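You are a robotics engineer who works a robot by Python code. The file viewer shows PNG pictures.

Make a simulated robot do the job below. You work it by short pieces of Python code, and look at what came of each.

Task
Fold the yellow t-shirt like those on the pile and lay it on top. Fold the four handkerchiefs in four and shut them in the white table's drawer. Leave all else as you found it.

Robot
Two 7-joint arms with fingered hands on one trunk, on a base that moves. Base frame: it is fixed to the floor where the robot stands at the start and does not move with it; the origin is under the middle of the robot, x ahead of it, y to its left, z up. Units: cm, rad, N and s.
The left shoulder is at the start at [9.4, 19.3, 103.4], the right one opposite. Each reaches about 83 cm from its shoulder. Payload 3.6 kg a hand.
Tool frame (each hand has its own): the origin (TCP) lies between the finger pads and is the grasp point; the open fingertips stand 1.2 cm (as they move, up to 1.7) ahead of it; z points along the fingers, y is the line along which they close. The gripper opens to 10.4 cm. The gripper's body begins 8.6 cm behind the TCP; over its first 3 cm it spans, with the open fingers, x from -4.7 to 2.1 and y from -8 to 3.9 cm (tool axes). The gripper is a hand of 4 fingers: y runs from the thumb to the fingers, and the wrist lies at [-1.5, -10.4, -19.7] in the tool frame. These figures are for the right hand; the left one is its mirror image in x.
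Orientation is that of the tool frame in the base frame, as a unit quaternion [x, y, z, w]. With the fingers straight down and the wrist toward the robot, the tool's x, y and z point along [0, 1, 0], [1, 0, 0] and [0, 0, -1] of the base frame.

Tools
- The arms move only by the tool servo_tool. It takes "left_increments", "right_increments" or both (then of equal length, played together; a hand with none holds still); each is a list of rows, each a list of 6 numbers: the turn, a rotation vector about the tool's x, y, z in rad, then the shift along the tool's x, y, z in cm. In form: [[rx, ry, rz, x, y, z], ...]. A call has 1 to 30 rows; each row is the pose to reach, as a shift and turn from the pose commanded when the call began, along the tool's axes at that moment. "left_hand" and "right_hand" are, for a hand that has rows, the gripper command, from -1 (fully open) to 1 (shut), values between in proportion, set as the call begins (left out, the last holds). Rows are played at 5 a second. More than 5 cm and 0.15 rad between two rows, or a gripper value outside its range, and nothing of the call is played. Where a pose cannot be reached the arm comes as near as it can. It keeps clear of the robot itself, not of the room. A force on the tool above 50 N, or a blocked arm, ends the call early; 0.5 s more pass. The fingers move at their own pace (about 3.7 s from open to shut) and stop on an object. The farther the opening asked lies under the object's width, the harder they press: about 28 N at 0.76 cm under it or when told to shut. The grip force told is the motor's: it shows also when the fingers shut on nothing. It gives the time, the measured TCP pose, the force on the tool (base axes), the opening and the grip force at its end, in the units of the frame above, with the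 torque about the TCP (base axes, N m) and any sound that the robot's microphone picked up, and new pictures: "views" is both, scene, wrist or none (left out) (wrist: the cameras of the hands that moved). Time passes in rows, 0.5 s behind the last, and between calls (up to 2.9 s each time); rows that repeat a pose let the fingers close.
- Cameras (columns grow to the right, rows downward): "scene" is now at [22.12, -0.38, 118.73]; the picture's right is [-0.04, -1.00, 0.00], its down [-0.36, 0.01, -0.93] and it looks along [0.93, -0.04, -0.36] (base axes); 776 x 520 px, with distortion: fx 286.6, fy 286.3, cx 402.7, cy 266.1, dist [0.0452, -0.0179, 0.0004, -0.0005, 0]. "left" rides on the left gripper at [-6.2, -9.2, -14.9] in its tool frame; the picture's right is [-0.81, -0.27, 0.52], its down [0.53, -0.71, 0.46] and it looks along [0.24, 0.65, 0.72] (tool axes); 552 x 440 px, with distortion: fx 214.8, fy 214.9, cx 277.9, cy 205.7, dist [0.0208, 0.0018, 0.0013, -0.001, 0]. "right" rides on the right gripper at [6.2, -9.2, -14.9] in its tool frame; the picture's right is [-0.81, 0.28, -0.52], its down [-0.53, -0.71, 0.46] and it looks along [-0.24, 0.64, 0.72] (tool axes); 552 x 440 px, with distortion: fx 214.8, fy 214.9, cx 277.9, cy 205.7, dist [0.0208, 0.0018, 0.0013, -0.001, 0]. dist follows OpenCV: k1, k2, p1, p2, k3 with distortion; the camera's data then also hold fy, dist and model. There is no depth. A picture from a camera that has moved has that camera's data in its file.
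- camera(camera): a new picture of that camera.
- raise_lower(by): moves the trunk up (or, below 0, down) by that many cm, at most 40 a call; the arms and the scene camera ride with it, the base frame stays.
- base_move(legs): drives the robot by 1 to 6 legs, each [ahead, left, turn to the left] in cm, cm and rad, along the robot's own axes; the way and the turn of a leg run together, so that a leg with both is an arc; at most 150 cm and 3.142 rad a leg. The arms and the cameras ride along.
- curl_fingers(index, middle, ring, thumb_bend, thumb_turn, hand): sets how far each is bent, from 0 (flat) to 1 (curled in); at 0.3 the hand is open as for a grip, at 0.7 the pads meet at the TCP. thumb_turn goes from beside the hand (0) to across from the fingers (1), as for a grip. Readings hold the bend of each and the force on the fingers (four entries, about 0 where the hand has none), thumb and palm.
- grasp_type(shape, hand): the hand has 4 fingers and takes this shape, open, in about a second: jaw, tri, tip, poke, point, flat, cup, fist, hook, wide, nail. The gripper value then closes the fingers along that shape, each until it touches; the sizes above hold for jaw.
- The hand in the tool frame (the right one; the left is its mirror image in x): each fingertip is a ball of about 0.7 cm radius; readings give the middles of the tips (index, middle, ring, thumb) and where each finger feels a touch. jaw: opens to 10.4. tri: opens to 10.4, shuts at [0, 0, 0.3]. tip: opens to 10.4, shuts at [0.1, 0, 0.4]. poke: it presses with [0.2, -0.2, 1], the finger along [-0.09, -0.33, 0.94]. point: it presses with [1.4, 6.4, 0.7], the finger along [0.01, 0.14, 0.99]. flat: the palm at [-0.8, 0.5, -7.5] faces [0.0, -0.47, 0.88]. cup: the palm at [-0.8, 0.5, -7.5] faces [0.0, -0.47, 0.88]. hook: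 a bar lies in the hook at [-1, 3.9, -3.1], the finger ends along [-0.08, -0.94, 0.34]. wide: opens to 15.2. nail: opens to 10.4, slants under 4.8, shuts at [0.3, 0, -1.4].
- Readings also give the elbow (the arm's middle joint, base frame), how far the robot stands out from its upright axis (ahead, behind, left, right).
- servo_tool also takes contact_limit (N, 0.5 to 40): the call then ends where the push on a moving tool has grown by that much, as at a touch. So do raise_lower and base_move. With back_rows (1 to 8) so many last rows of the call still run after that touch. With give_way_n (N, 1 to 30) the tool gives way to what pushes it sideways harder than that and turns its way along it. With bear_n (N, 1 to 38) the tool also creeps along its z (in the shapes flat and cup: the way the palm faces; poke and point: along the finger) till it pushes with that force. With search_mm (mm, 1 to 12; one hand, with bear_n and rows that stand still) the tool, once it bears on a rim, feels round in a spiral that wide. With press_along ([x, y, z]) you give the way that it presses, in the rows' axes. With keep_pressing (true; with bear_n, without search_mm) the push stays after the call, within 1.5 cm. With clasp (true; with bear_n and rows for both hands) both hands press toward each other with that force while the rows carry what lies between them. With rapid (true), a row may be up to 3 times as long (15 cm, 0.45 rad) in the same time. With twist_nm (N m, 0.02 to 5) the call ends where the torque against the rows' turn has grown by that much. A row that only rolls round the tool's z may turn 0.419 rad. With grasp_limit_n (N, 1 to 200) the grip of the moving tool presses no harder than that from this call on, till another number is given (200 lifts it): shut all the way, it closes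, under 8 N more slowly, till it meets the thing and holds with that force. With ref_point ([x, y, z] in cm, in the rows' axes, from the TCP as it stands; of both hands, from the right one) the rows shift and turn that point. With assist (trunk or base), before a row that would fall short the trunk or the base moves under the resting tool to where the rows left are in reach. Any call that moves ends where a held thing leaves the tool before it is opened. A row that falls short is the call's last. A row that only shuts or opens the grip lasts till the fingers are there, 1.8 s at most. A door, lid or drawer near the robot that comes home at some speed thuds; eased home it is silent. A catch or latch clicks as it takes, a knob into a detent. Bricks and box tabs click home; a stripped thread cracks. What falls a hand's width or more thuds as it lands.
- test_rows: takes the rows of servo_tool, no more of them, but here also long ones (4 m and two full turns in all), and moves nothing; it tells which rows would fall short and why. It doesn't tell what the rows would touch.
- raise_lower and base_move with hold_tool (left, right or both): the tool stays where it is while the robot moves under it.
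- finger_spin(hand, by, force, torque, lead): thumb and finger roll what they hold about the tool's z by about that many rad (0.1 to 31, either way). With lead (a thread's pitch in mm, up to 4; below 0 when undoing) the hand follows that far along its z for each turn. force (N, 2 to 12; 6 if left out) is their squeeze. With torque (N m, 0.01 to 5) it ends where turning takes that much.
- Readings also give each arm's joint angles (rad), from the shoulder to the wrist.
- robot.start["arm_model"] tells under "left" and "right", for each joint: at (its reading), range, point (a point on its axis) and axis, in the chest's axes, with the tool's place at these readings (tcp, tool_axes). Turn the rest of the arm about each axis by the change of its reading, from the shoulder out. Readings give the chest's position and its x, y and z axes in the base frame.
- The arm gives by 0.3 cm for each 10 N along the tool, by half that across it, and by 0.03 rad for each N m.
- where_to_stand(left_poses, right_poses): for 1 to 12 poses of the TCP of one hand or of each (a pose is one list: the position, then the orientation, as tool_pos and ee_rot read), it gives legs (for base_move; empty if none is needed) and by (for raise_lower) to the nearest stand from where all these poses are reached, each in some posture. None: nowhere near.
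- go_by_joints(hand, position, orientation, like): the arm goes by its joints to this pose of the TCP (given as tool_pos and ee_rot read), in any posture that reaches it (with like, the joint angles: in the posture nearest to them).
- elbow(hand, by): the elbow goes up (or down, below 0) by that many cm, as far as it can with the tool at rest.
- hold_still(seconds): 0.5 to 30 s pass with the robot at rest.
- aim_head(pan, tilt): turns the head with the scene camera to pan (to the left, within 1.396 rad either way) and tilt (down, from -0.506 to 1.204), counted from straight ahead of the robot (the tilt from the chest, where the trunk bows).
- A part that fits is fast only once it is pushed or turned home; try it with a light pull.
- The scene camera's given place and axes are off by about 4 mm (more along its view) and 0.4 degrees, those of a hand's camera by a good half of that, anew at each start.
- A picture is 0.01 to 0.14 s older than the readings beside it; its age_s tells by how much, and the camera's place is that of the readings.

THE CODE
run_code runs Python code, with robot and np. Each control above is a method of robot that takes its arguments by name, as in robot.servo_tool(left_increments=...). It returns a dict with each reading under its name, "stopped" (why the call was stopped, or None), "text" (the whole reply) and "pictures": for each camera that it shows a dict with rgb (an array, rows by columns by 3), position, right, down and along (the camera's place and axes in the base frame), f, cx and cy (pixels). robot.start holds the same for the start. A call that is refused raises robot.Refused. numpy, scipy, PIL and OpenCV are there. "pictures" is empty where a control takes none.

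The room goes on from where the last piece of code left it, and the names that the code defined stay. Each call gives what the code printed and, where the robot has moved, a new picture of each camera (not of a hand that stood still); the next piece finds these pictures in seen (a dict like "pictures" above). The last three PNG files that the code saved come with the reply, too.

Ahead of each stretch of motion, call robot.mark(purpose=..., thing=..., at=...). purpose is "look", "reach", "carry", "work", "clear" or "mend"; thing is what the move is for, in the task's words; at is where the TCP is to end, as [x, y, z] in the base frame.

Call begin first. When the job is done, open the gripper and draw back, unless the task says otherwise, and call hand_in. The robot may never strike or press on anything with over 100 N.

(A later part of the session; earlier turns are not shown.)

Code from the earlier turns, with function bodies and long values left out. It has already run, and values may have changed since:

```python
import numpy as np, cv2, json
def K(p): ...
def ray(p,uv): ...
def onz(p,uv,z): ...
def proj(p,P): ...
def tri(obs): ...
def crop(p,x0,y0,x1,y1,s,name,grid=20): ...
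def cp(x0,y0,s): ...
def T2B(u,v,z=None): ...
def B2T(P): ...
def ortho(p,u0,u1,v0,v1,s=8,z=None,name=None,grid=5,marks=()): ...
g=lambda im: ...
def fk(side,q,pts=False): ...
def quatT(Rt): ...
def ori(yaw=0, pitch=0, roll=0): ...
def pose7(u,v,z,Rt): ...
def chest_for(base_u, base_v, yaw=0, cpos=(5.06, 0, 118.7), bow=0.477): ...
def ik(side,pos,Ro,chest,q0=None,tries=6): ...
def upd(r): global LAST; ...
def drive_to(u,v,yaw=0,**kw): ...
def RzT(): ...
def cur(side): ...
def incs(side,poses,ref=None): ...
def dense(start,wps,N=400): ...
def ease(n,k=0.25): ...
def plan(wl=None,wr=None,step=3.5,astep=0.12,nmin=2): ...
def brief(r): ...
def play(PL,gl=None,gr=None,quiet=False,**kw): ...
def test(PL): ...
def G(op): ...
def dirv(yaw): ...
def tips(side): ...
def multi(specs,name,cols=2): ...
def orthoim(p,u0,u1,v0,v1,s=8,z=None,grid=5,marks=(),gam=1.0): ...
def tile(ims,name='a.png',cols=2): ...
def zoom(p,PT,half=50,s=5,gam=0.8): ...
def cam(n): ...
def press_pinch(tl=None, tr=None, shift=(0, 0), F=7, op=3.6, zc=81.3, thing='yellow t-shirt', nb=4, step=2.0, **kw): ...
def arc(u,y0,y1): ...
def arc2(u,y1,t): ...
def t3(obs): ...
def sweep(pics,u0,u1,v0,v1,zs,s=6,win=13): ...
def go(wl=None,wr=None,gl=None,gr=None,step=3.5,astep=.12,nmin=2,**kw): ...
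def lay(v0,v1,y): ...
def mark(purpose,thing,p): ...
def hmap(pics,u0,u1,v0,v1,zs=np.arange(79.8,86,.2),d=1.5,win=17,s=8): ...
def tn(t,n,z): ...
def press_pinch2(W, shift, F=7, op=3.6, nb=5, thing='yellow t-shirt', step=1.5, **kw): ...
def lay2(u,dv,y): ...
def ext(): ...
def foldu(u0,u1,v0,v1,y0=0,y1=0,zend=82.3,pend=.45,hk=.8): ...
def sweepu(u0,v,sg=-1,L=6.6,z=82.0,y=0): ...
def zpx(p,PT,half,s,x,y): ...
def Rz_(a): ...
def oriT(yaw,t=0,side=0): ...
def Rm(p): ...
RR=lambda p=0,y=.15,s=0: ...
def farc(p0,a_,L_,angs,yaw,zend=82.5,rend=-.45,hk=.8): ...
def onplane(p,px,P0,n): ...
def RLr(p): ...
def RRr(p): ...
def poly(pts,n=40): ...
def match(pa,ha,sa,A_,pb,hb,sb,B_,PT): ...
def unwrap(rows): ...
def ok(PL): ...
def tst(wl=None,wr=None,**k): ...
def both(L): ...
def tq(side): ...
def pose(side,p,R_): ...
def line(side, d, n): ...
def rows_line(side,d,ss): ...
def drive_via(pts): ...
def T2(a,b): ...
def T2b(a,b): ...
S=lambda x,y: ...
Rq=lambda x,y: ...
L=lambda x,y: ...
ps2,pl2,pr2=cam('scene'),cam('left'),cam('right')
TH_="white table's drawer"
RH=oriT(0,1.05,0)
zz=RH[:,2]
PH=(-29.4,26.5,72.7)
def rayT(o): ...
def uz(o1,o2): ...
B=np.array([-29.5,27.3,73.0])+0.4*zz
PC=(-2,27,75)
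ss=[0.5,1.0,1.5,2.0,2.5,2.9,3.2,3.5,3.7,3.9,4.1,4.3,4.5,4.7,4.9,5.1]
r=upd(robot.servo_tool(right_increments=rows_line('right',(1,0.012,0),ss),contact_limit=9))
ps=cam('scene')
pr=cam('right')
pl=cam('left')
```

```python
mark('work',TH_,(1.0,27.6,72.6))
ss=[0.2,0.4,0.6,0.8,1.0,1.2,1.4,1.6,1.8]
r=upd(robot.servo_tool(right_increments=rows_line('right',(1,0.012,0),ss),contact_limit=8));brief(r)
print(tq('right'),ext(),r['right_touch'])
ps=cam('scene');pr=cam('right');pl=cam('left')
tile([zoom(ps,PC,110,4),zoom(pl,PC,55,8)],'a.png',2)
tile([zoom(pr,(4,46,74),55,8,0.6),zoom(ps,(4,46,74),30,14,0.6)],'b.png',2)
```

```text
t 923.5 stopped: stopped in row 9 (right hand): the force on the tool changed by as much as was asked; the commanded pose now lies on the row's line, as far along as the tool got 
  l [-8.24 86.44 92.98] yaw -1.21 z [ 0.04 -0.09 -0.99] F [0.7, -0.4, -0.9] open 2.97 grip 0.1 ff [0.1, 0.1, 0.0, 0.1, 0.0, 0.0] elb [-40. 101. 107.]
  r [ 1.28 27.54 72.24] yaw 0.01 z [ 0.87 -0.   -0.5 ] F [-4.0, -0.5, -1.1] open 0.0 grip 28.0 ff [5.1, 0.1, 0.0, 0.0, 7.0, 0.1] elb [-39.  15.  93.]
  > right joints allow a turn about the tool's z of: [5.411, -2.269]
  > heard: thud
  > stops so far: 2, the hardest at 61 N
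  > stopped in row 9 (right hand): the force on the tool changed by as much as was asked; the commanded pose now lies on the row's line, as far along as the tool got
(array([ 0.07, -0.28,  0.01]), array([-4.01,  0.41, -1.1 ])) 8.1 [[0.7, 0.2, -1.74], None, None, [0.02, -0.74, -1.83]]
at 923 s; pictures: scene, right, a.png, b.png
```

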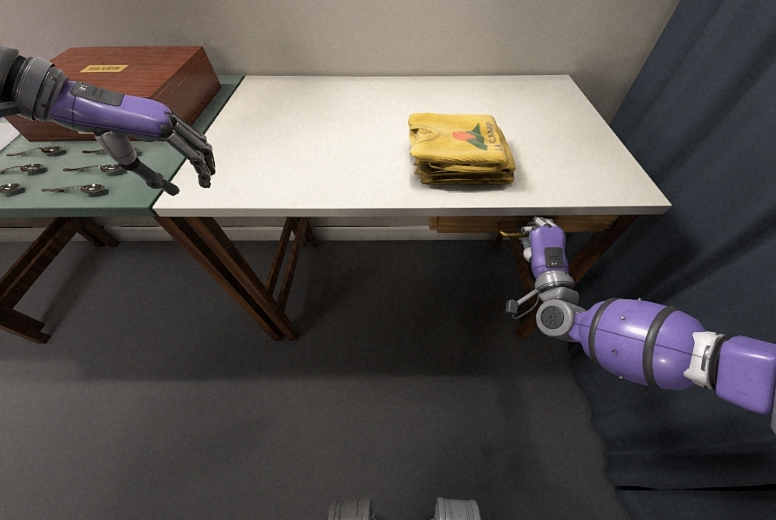

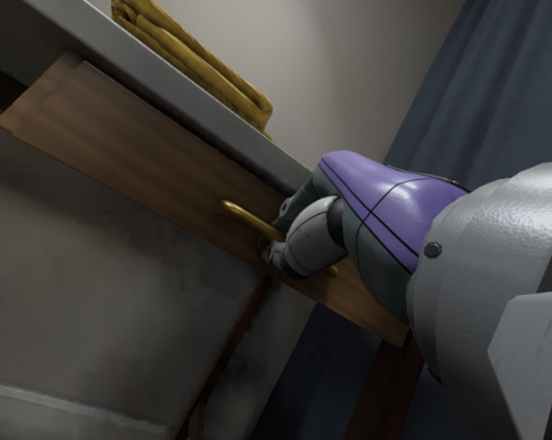

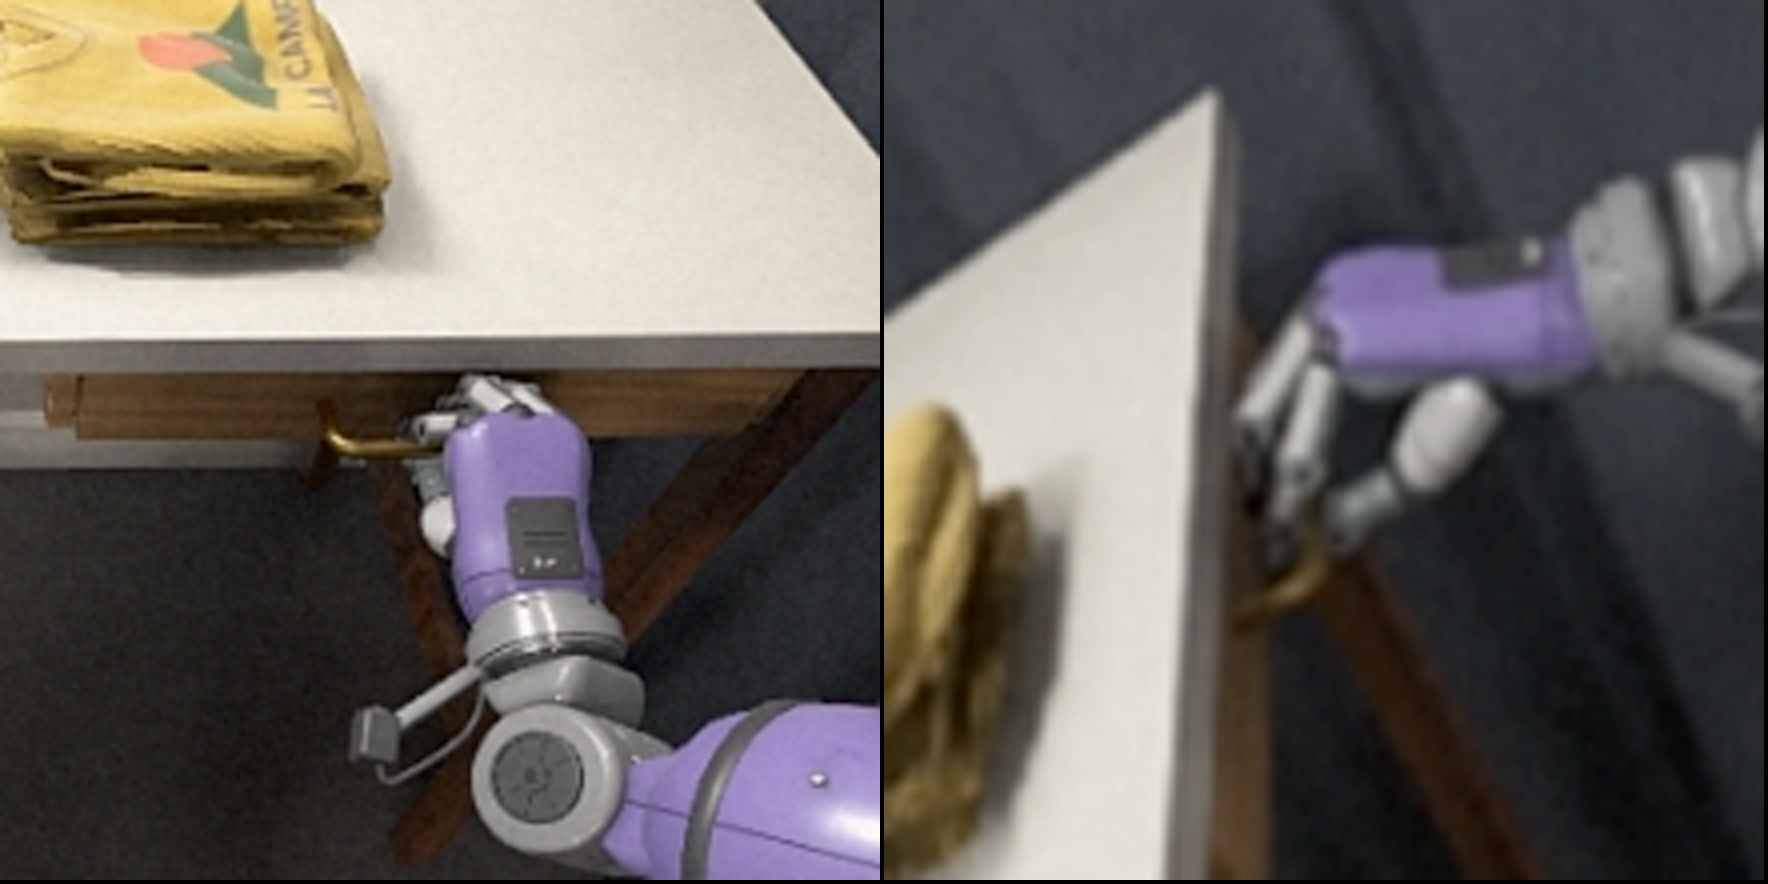

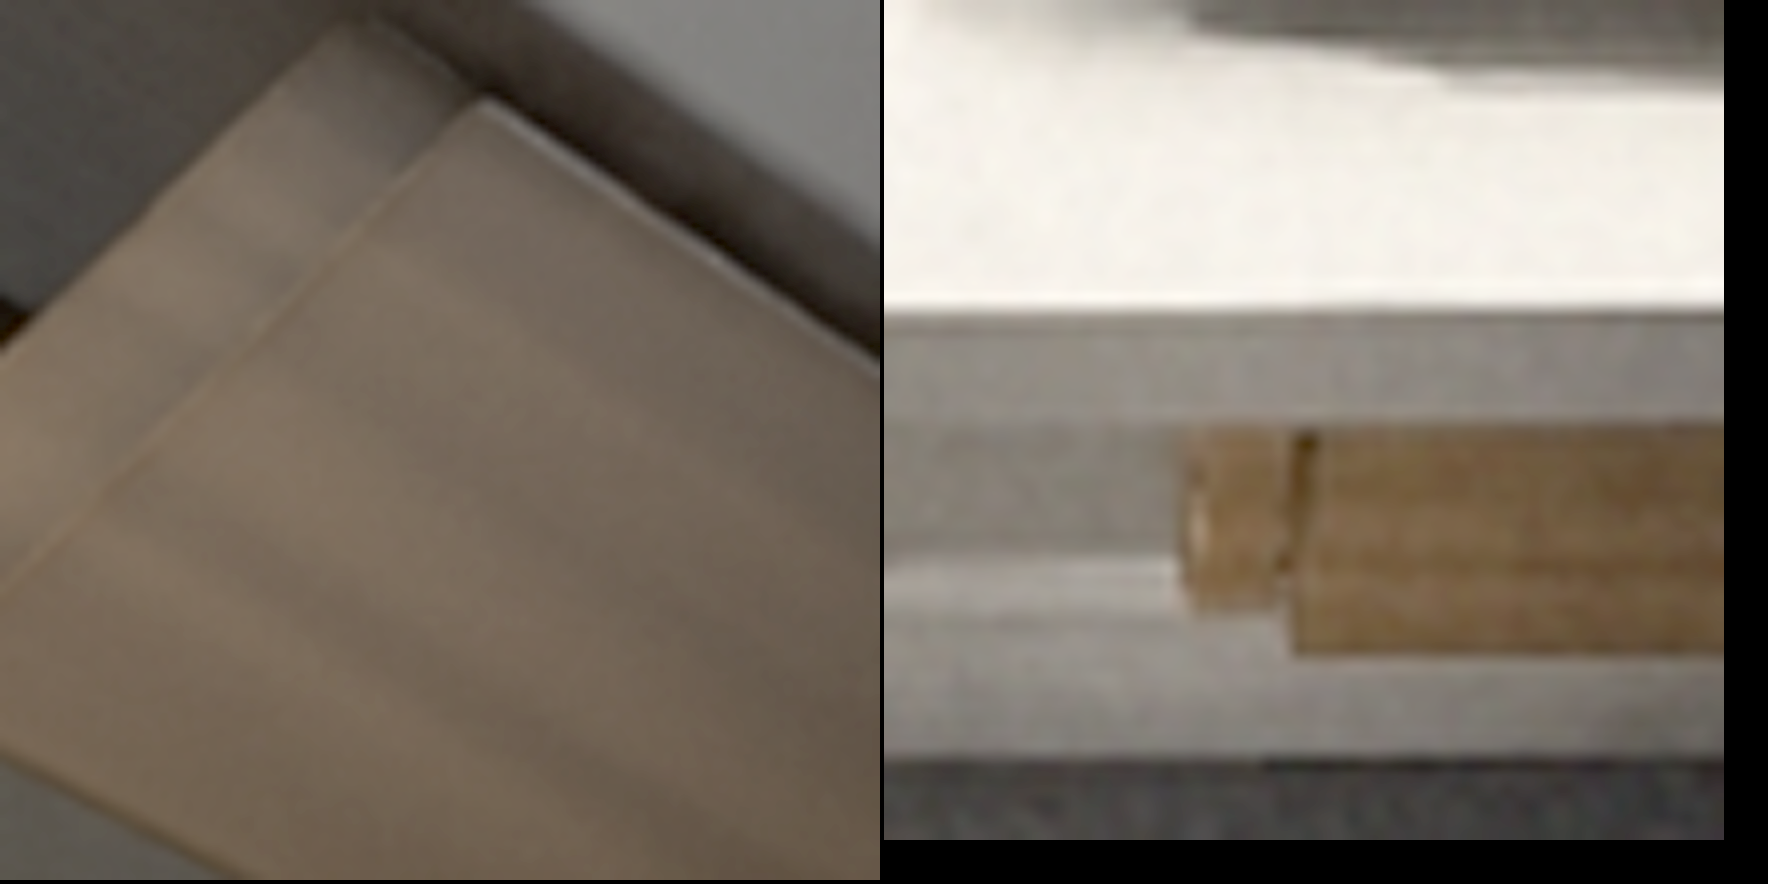

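```python
mark('clear',TH_,(-16,27,80))
rows=[[0,0,0,0,0,0],[0,0,0,0,-0.05,0],[0,0,0,0,-0.15,-0.15],[0,0,0,0,-0.3,-0.5],[0,0,0,0,-0.3,-1.0]]
r=upd(robot.servo_tool(right_increments=rows,right_hand=G(2.8)));brief(r);print(r['right_touch'])
ps=cam('scene');pr=cam('right');pl=cam('left')
tile([zoom(pr,PC,110,4),zoom(pl,PC,55,8)],'a.png',2)
p0=robot.start['pictures']['scene']
tile([zoom(p0,(4,46,74),40,10,0.6),zoom(ps,(4,46,74),30,14,0.6)],'b.png',2)
print(B2T(p0['position']),B2T(ps['position']))
```

```text
t 926.2 stopped: None 
  l [-8.21 86.43 92.97] yaw -1.21 z [ 0.04 -0.09 -0.99] F [0.7, -0.6, -0.8] open 2.97 grip 0.1 ff [0.0, 0.0, 0.0, 0.0, 0.1, 0.0] elb [-40. 101. 107.]
  r [-0.07 27.6  71.99] yaw -0.00 z [ 0.87  0.   -0.5 ] F [-7.5, -2.1, -14.1] open 3.03 grip 0.0 ff [0.0, 13.9, 0.1, 0.0, 0.0, 0.0] elb [-39.  14.  93.]
  > right joints allow a turn about the tool's z of: [5.411, -2.269]
  > stops so far: 2, the hardest at 61 N
[None, [-1.09, 5.24, -1.69], None, None]
[-67.63  23.52 118.73] [-44.28  54.28 121.84]
at 926 s; pictures: scene, right, a.png, b.png
```

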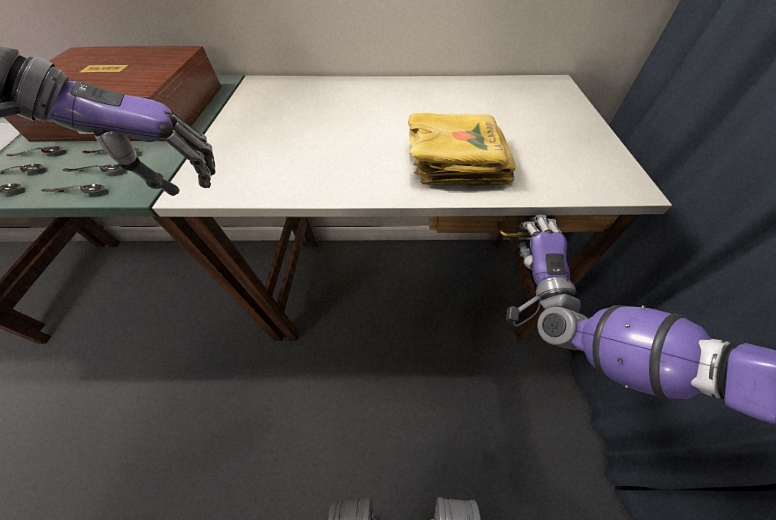

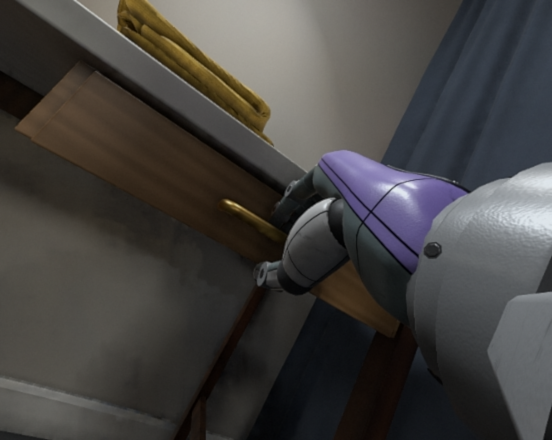

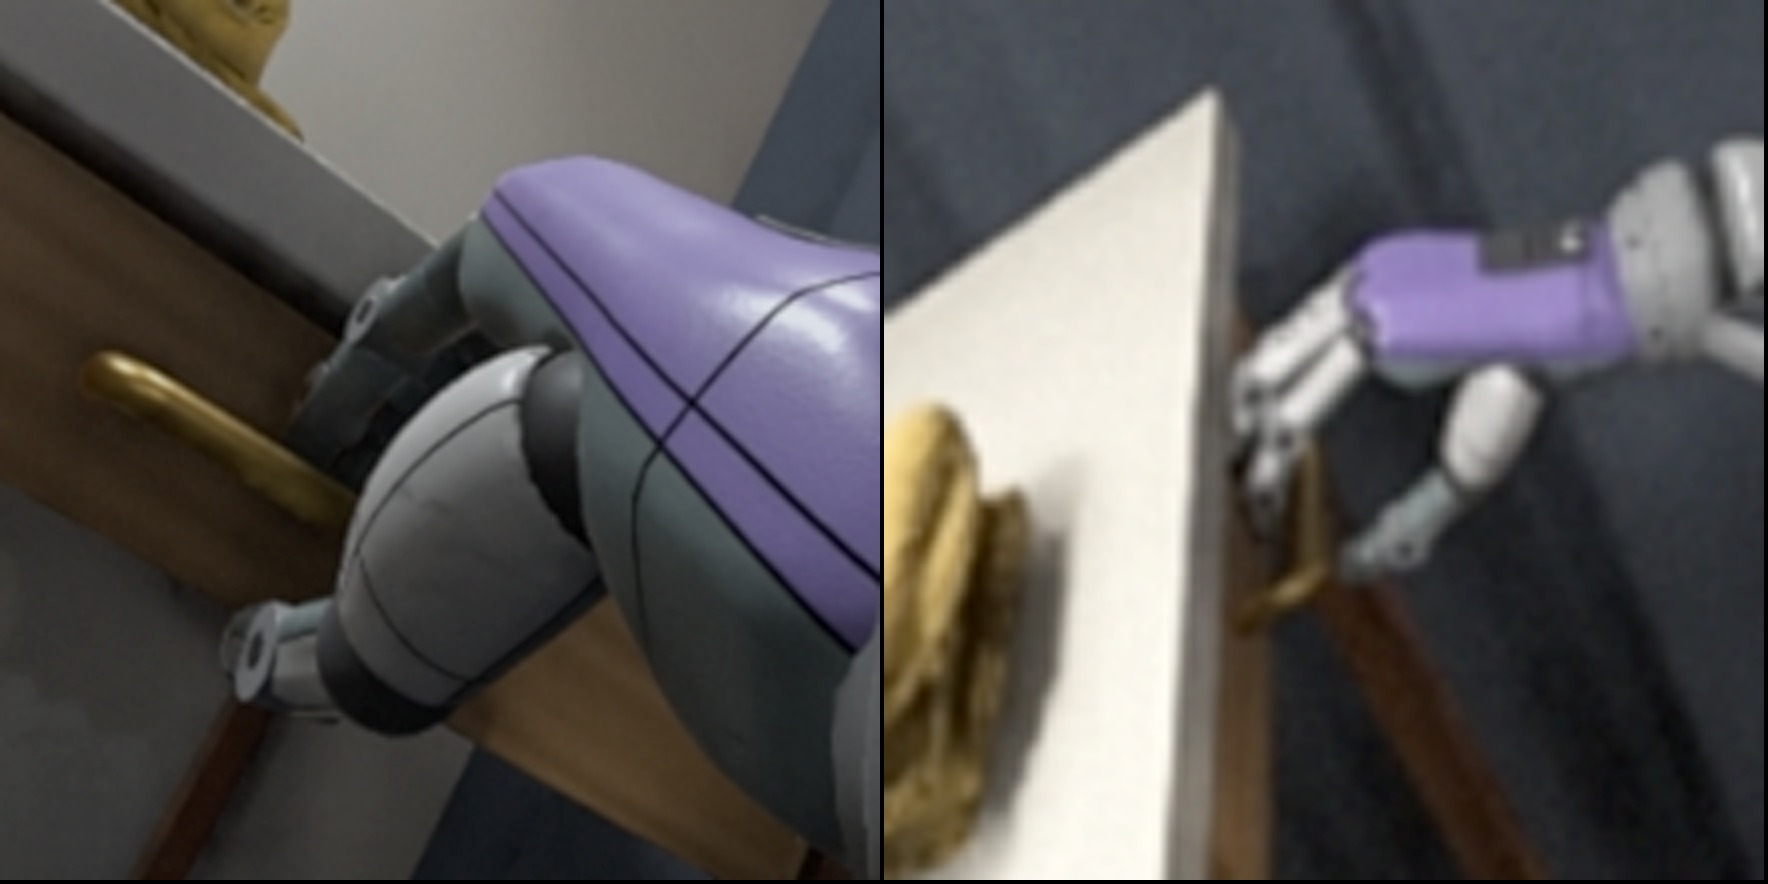

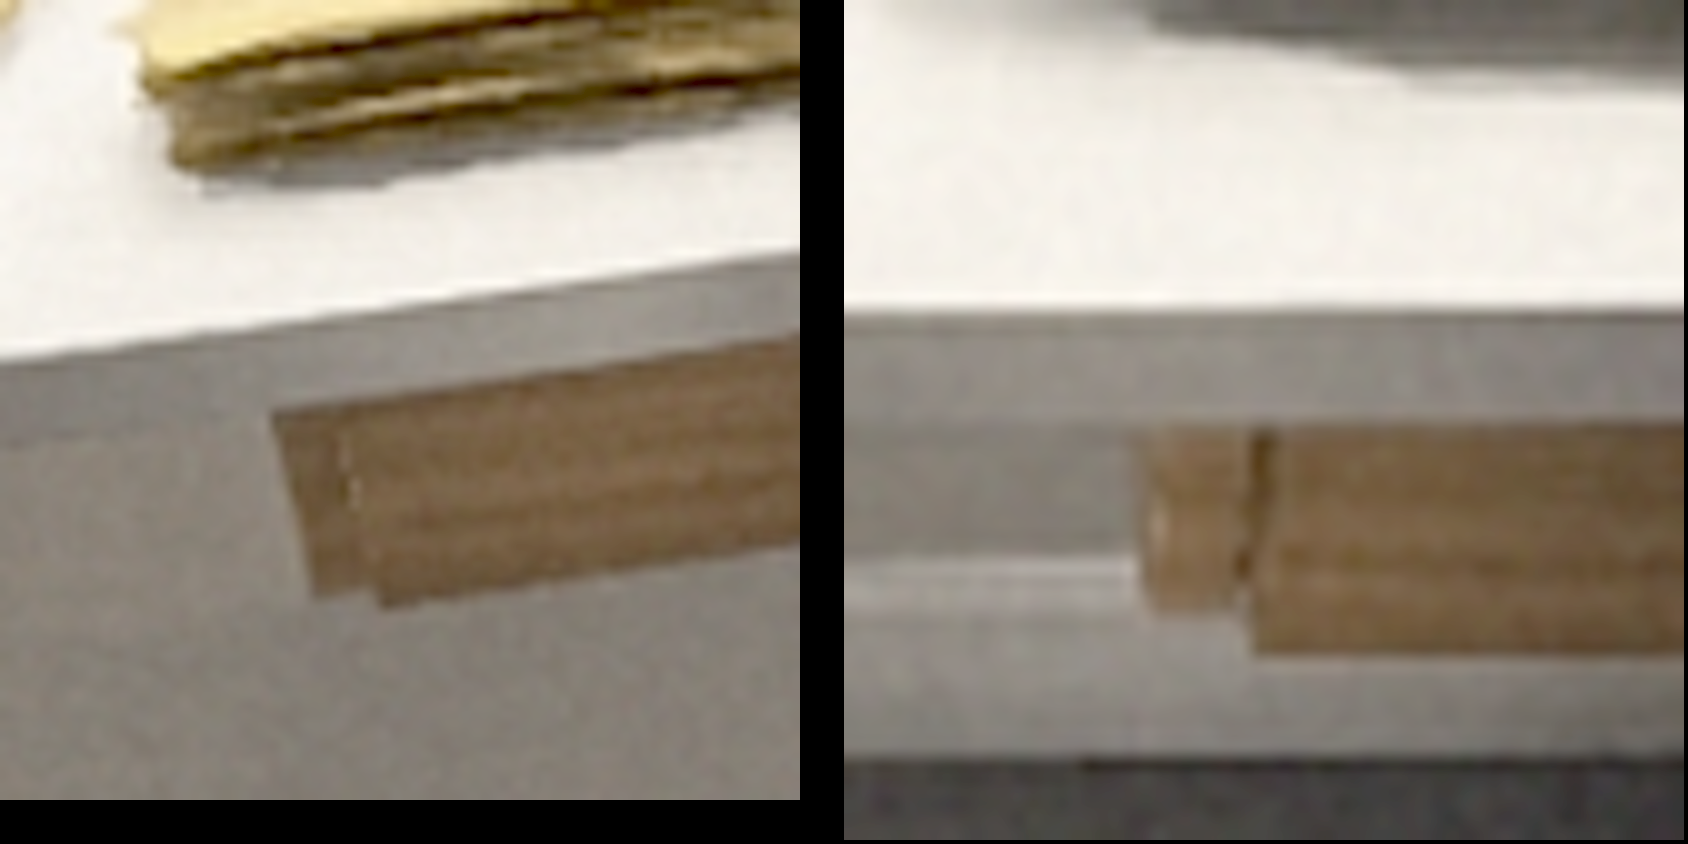

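```python
mark('clear',TH_,(-17,27.5,78))
R_=cur('right')[1]
D=[(-0.6,0,-0.1),(-1.3,0,0.1),(-2.3,0,0.6),(-3.9,0,1.3),(-6.2,0,2.2),(-9.2,0,3.2),(-12.2,0,4.2),(-14.7,0,4.9),(-16.3,0,5.3),(-17,0,5.5)]
rows=[[0,0,0]+[float(x) for x in R_.T@np.array(d)] for d in D]
print(robot.test_rows(right_increments=rows)['text'].split('\n')[0])
r=upd(robot.servo_tool(right_increments=rows));brief(r);print(r['right_touch'],ext())
ps2=cam('scene');pr=cam('right');pl2=cam('left')
tile([zoom(ps2,PC,110,4),zoom(pl2,PC,55,8)],'a.png',2)
tile([zoom(ps,(4,46,74),30,14,0.6),zoom(ps2,(4,46,74),30,14,0.6)],'b.png',2)
```

```text
every row is in reach
t 928.7 stopped: None 
  l [-8.24 86.45 92.97] yaw -1.21 z [ 0.04 -0.09 -0.99] F [0.5, -0.6, -0.8] open 2.97 grip 0.1 ff [0.1, 0.1, 0.0, 0.0, 0.0, 0.1] elb [-40. 101. 107.]
  r [-16.71  27.57  78.13] yaw 0.00 z [ 0.87 -0.   -0.5 ] F [-0.1, -0.5, -1.4] open 2.85 grip 0.0 ff [0.0, 0.1, 0.1, 0.0, 0.0, 0.0] elb [-48.   7.  99.]
  > right joints allow a turn about the tool's z of: [3.491, -1.745]
  > stops so far: 2, the hardest at 61 N
Traceback (most recent call last):
  File "code311", line 7, in <module>
    r=upd(robot.servo_tool(right_increments=rows));brief(r);print(r['right_touch'],ext())
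                                                                  ~^^^^^^^^^^^^^^^
KeyError: 'right_touch'
at 929 s; pictures: scene, right
```

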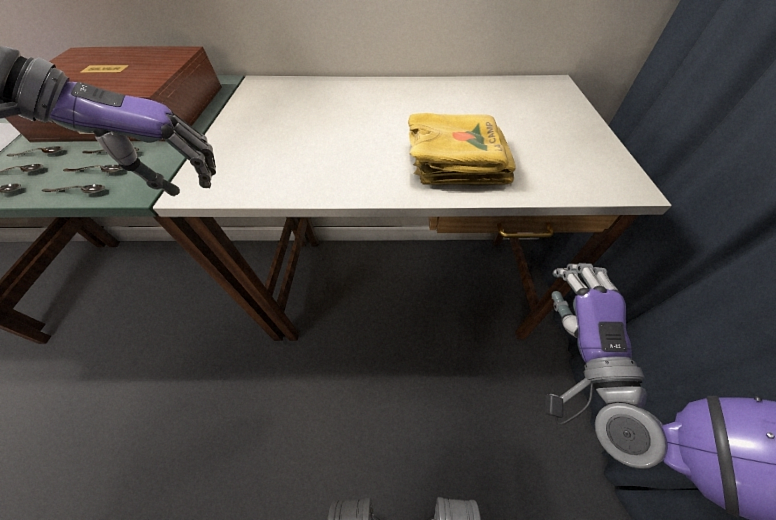

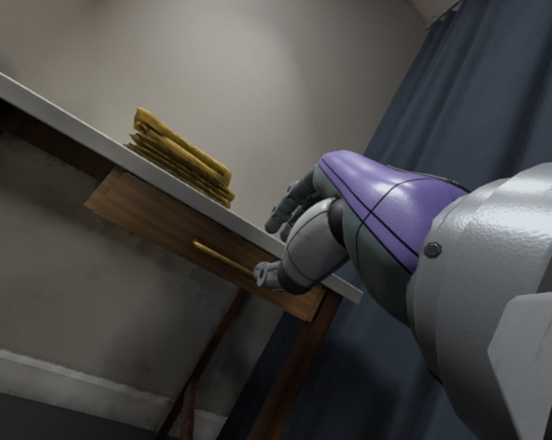

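```python
ps2=cam('scene');pr=cam('right');pl2=cam('left')
tile([zoom(ps,(4,46,74),30,14,0.6),zoom(ps2,(4,46,74),30,14,0.6)],'a.png',2)
tile([cv2.resize(p0['rgb'],None,fx=1.2,fy=1.2,interpolation=cv2.INTER_CUBIC),cv2.resize(ps2['rgb'],None,fx=1.2,fy=1.2,interpolation=cv2.INTER_CUBIC)],'b.png',2)
PP=(15,41,85)
tile([zoom(p0,PP,55,8),zoom(ps2,PP,73,6),zoom(pr,PP,73,6),zoom(pl2,PP,55,8)],'c.png',2)
```

```text
at 929 s; pictures: a.png, b.png, c.png
```

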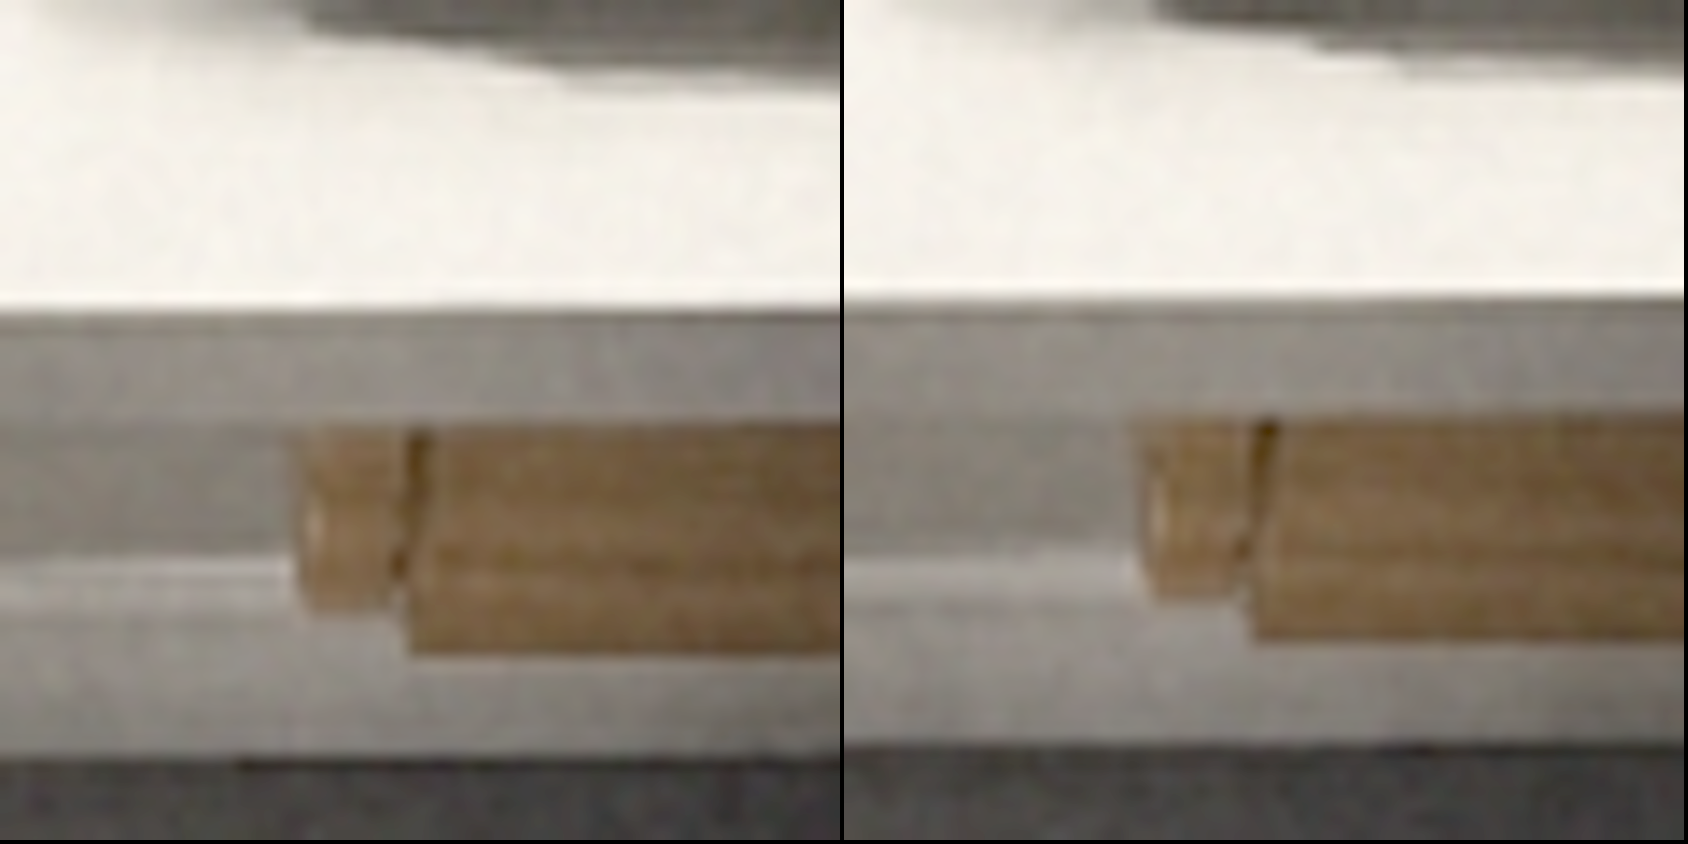

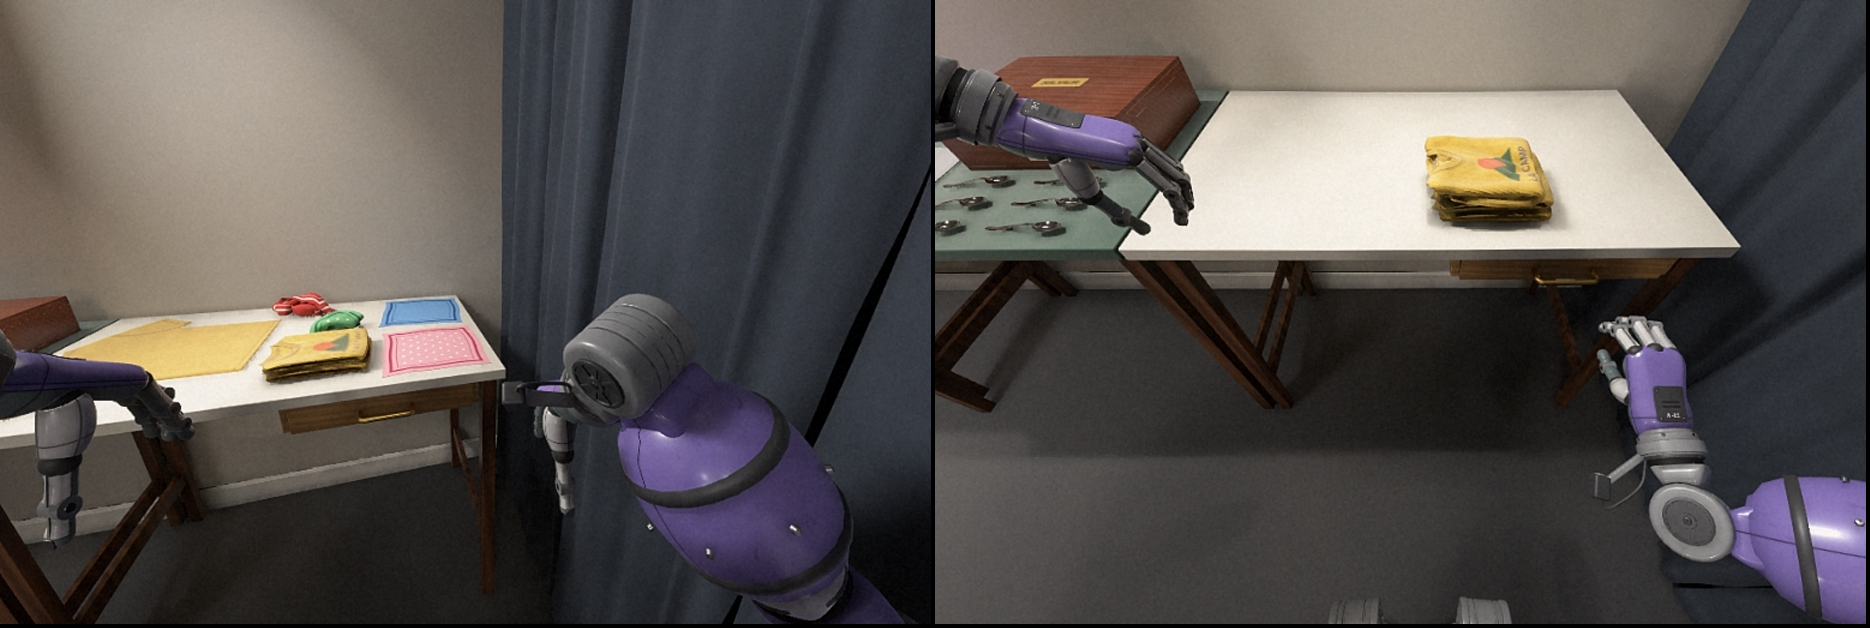

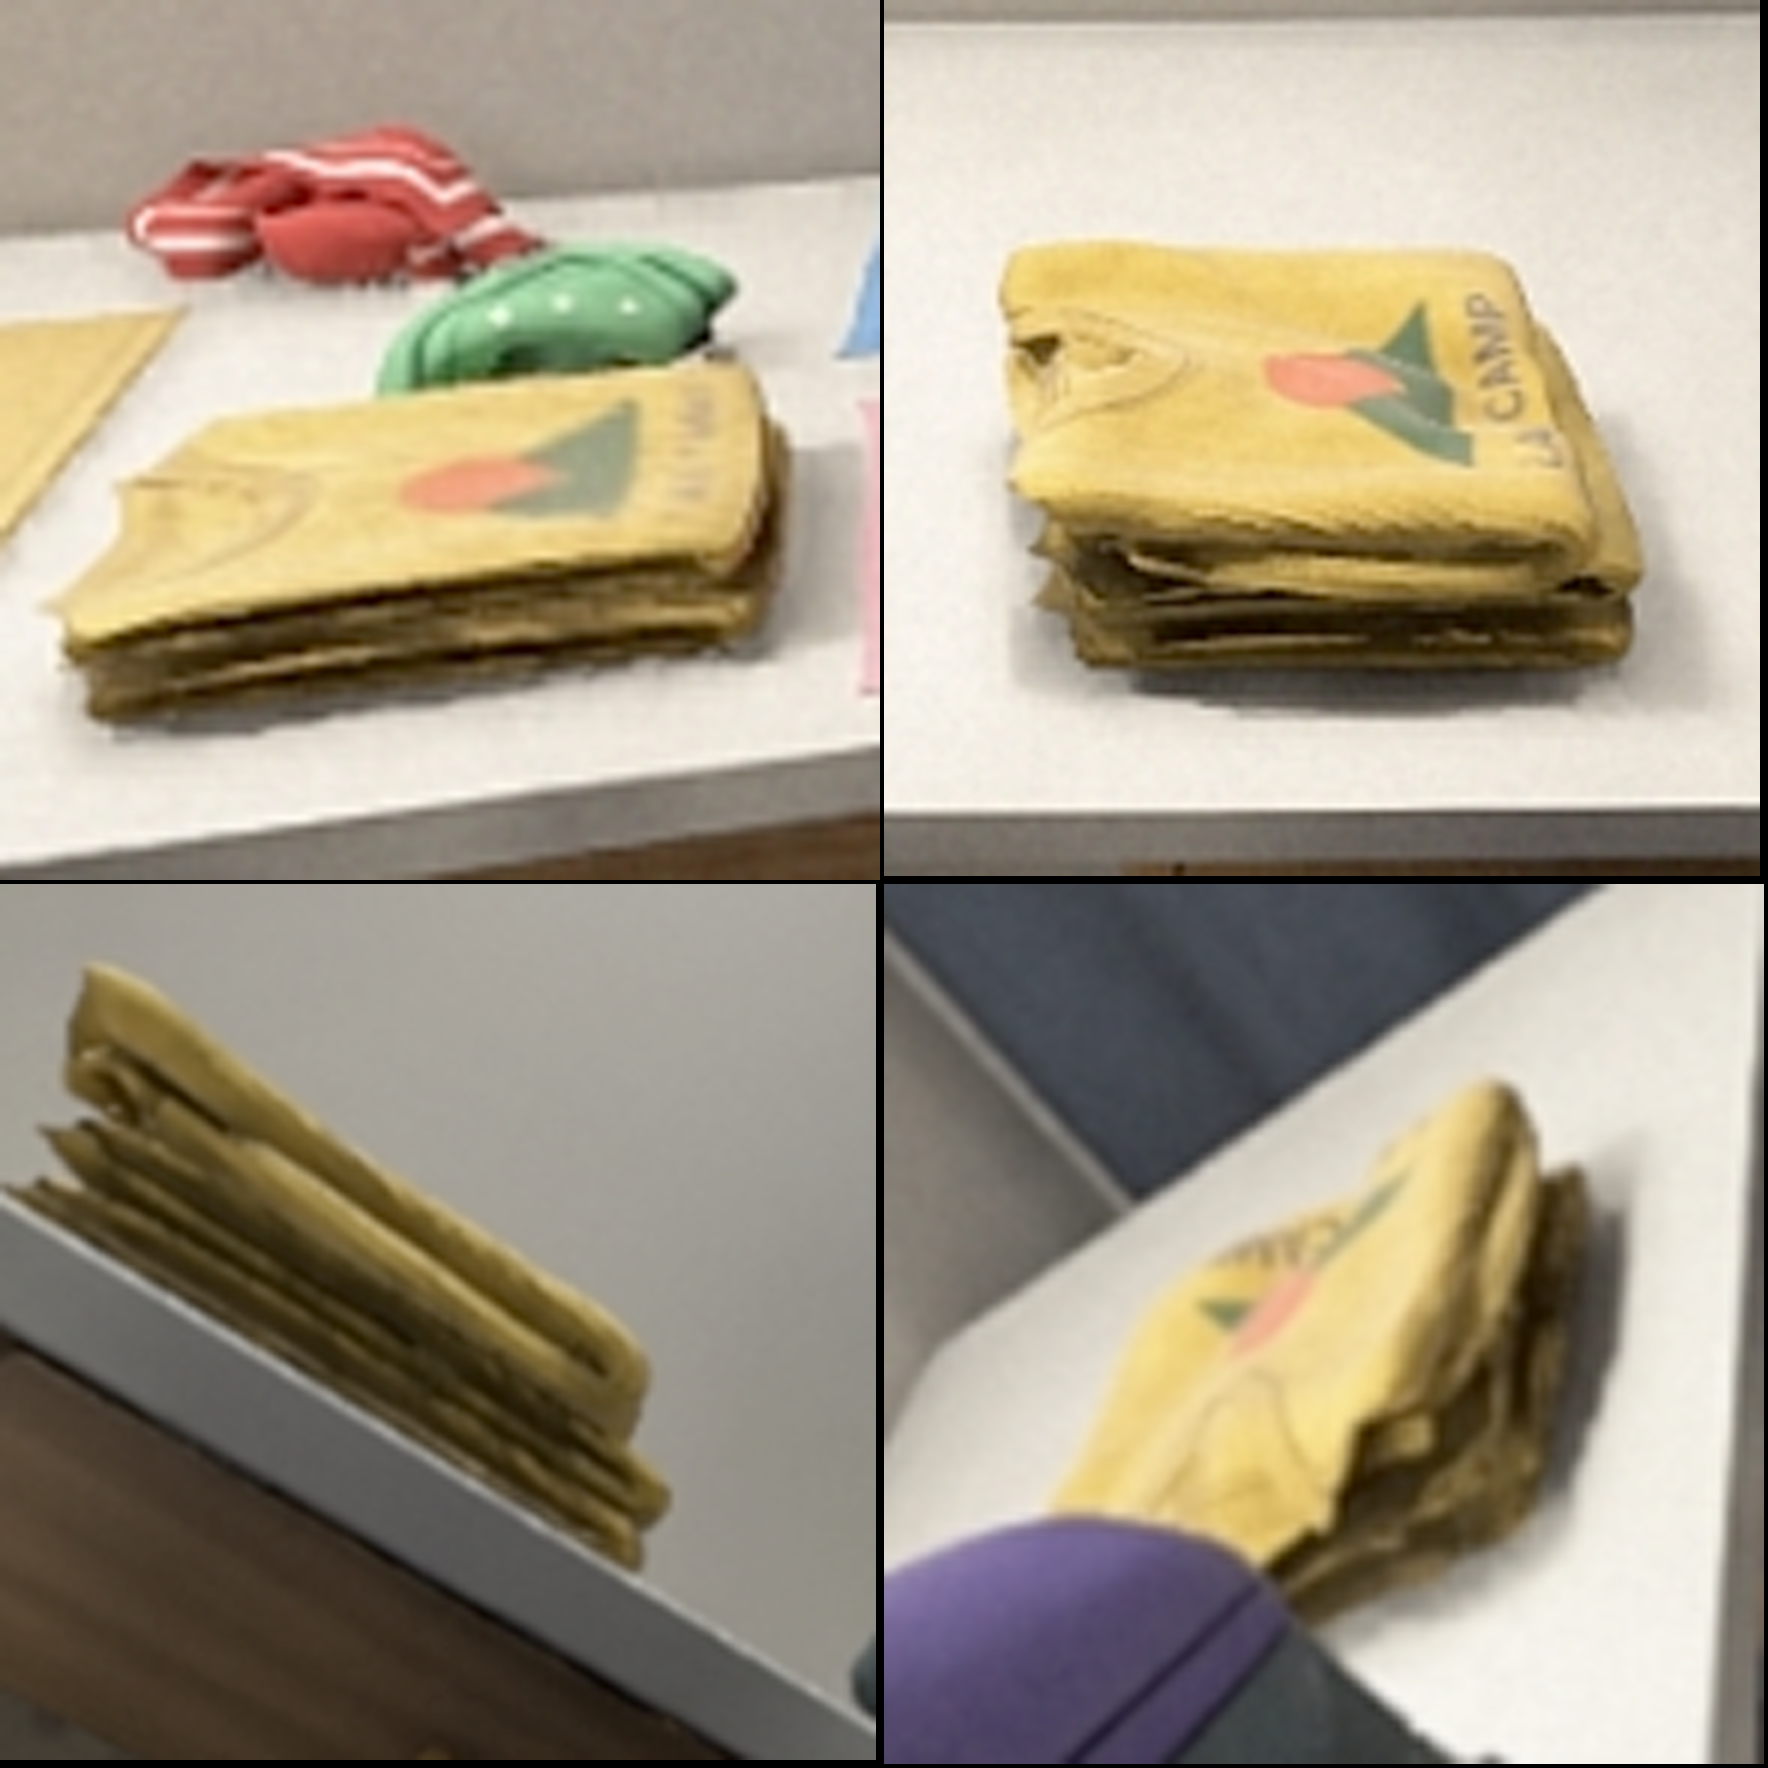

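```python
PHc=(0,27,76)
tile([zoom(p0,PHc,55,8,0.6),zoom(ps2,PHc,55,8,0.6)],'a.png',2)
tile([orthoim(p0,-6,12,15,52,24,z=73.0,gam=.6),orthoim(ps2,-6,12,15,52,24,z=73.0,gam=.6),orthoim(p0,-6,12,15,52,24,z=80,gam=.6),orthoim(ps2,-6,12,15,52,24,z=80,gam=.6)],'b.png',2)
```

```text
at 929 s; pictures: a.png, b.png
```

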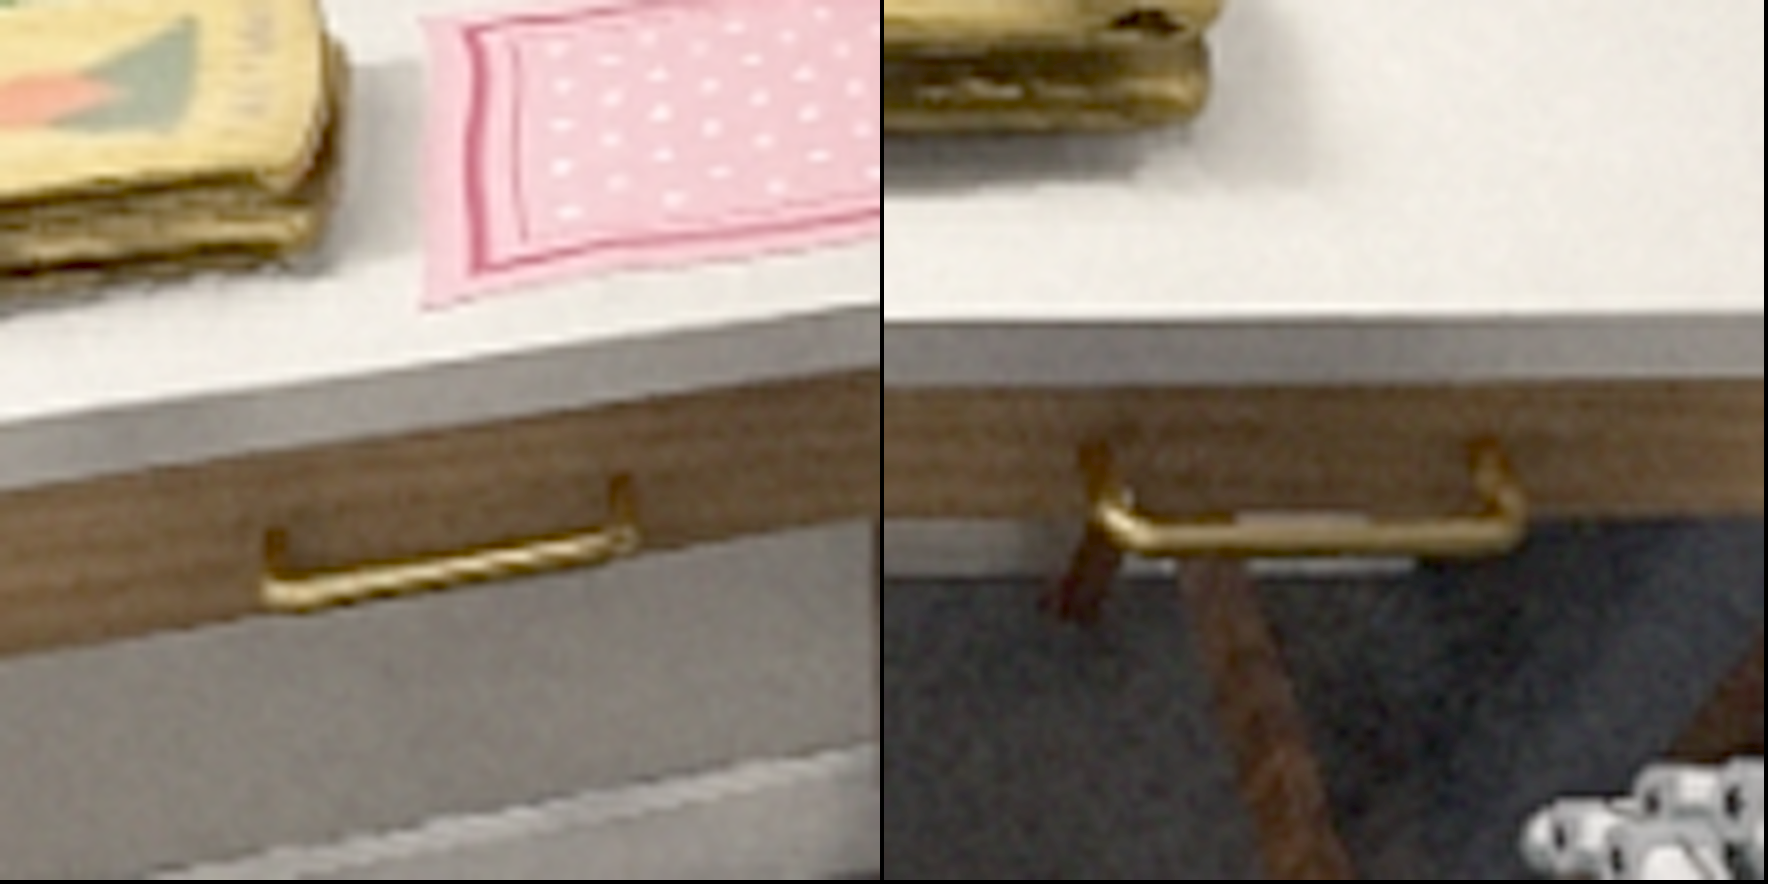

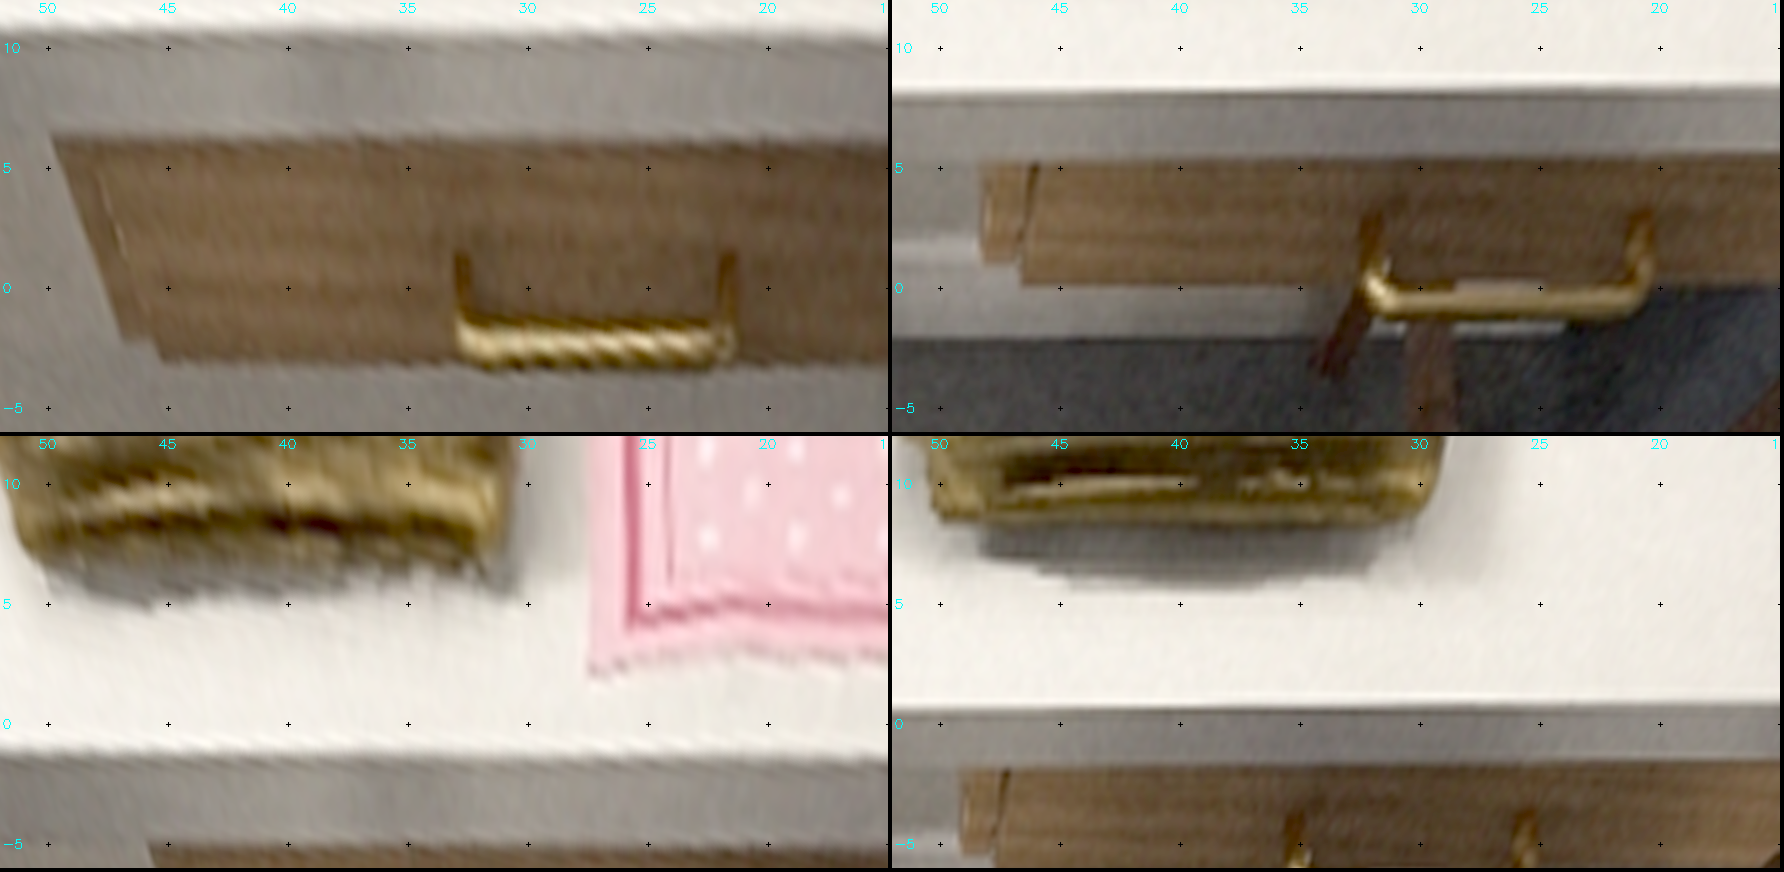

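```python
pL,RL=cur('left');pR,RR=cur('right')
mark('clear',TH_,tuple(pR+[-5,0,2]))
r=go(wl=[(pL+[-5,0,1],RL)],wr=[(pR+[-5,0,2],RR)],gl=-1,gr=-1,step=0.8)
print(ext())
```

```text
t 930.8 stopped: None 
  l [-13.25  86.44  94.04] yaw -1.21 z [ 0.04 -0.09 -0.99] F [0.7, -0.4, -0.7] open 10.35 grip 0.1 ff [0.0, 0.1, 0.1, 0.0, 0.1, 0.1] elb [-44. 103. 108.]
  r [-21.66  27.53  80.14] yaw 0.00 z [ 0.87 -0.   -0.5 ] F [0.0, -0.2, -1.2] open 9.27 grip 0.1 ff [0.0, 0.0, 0.0, 0.0, 0.1, 0.0] elb [-50.   6. 101.]
  > left joints allow a turn about the tool's z of: [2.269, -3.84]
  > right joints allow a turn about the tool's z of: [3.142, -4.363]
  > stops so far: 2, the hardest at 61 N
-0.9
at 931 s; pictures: scene, right, left
```

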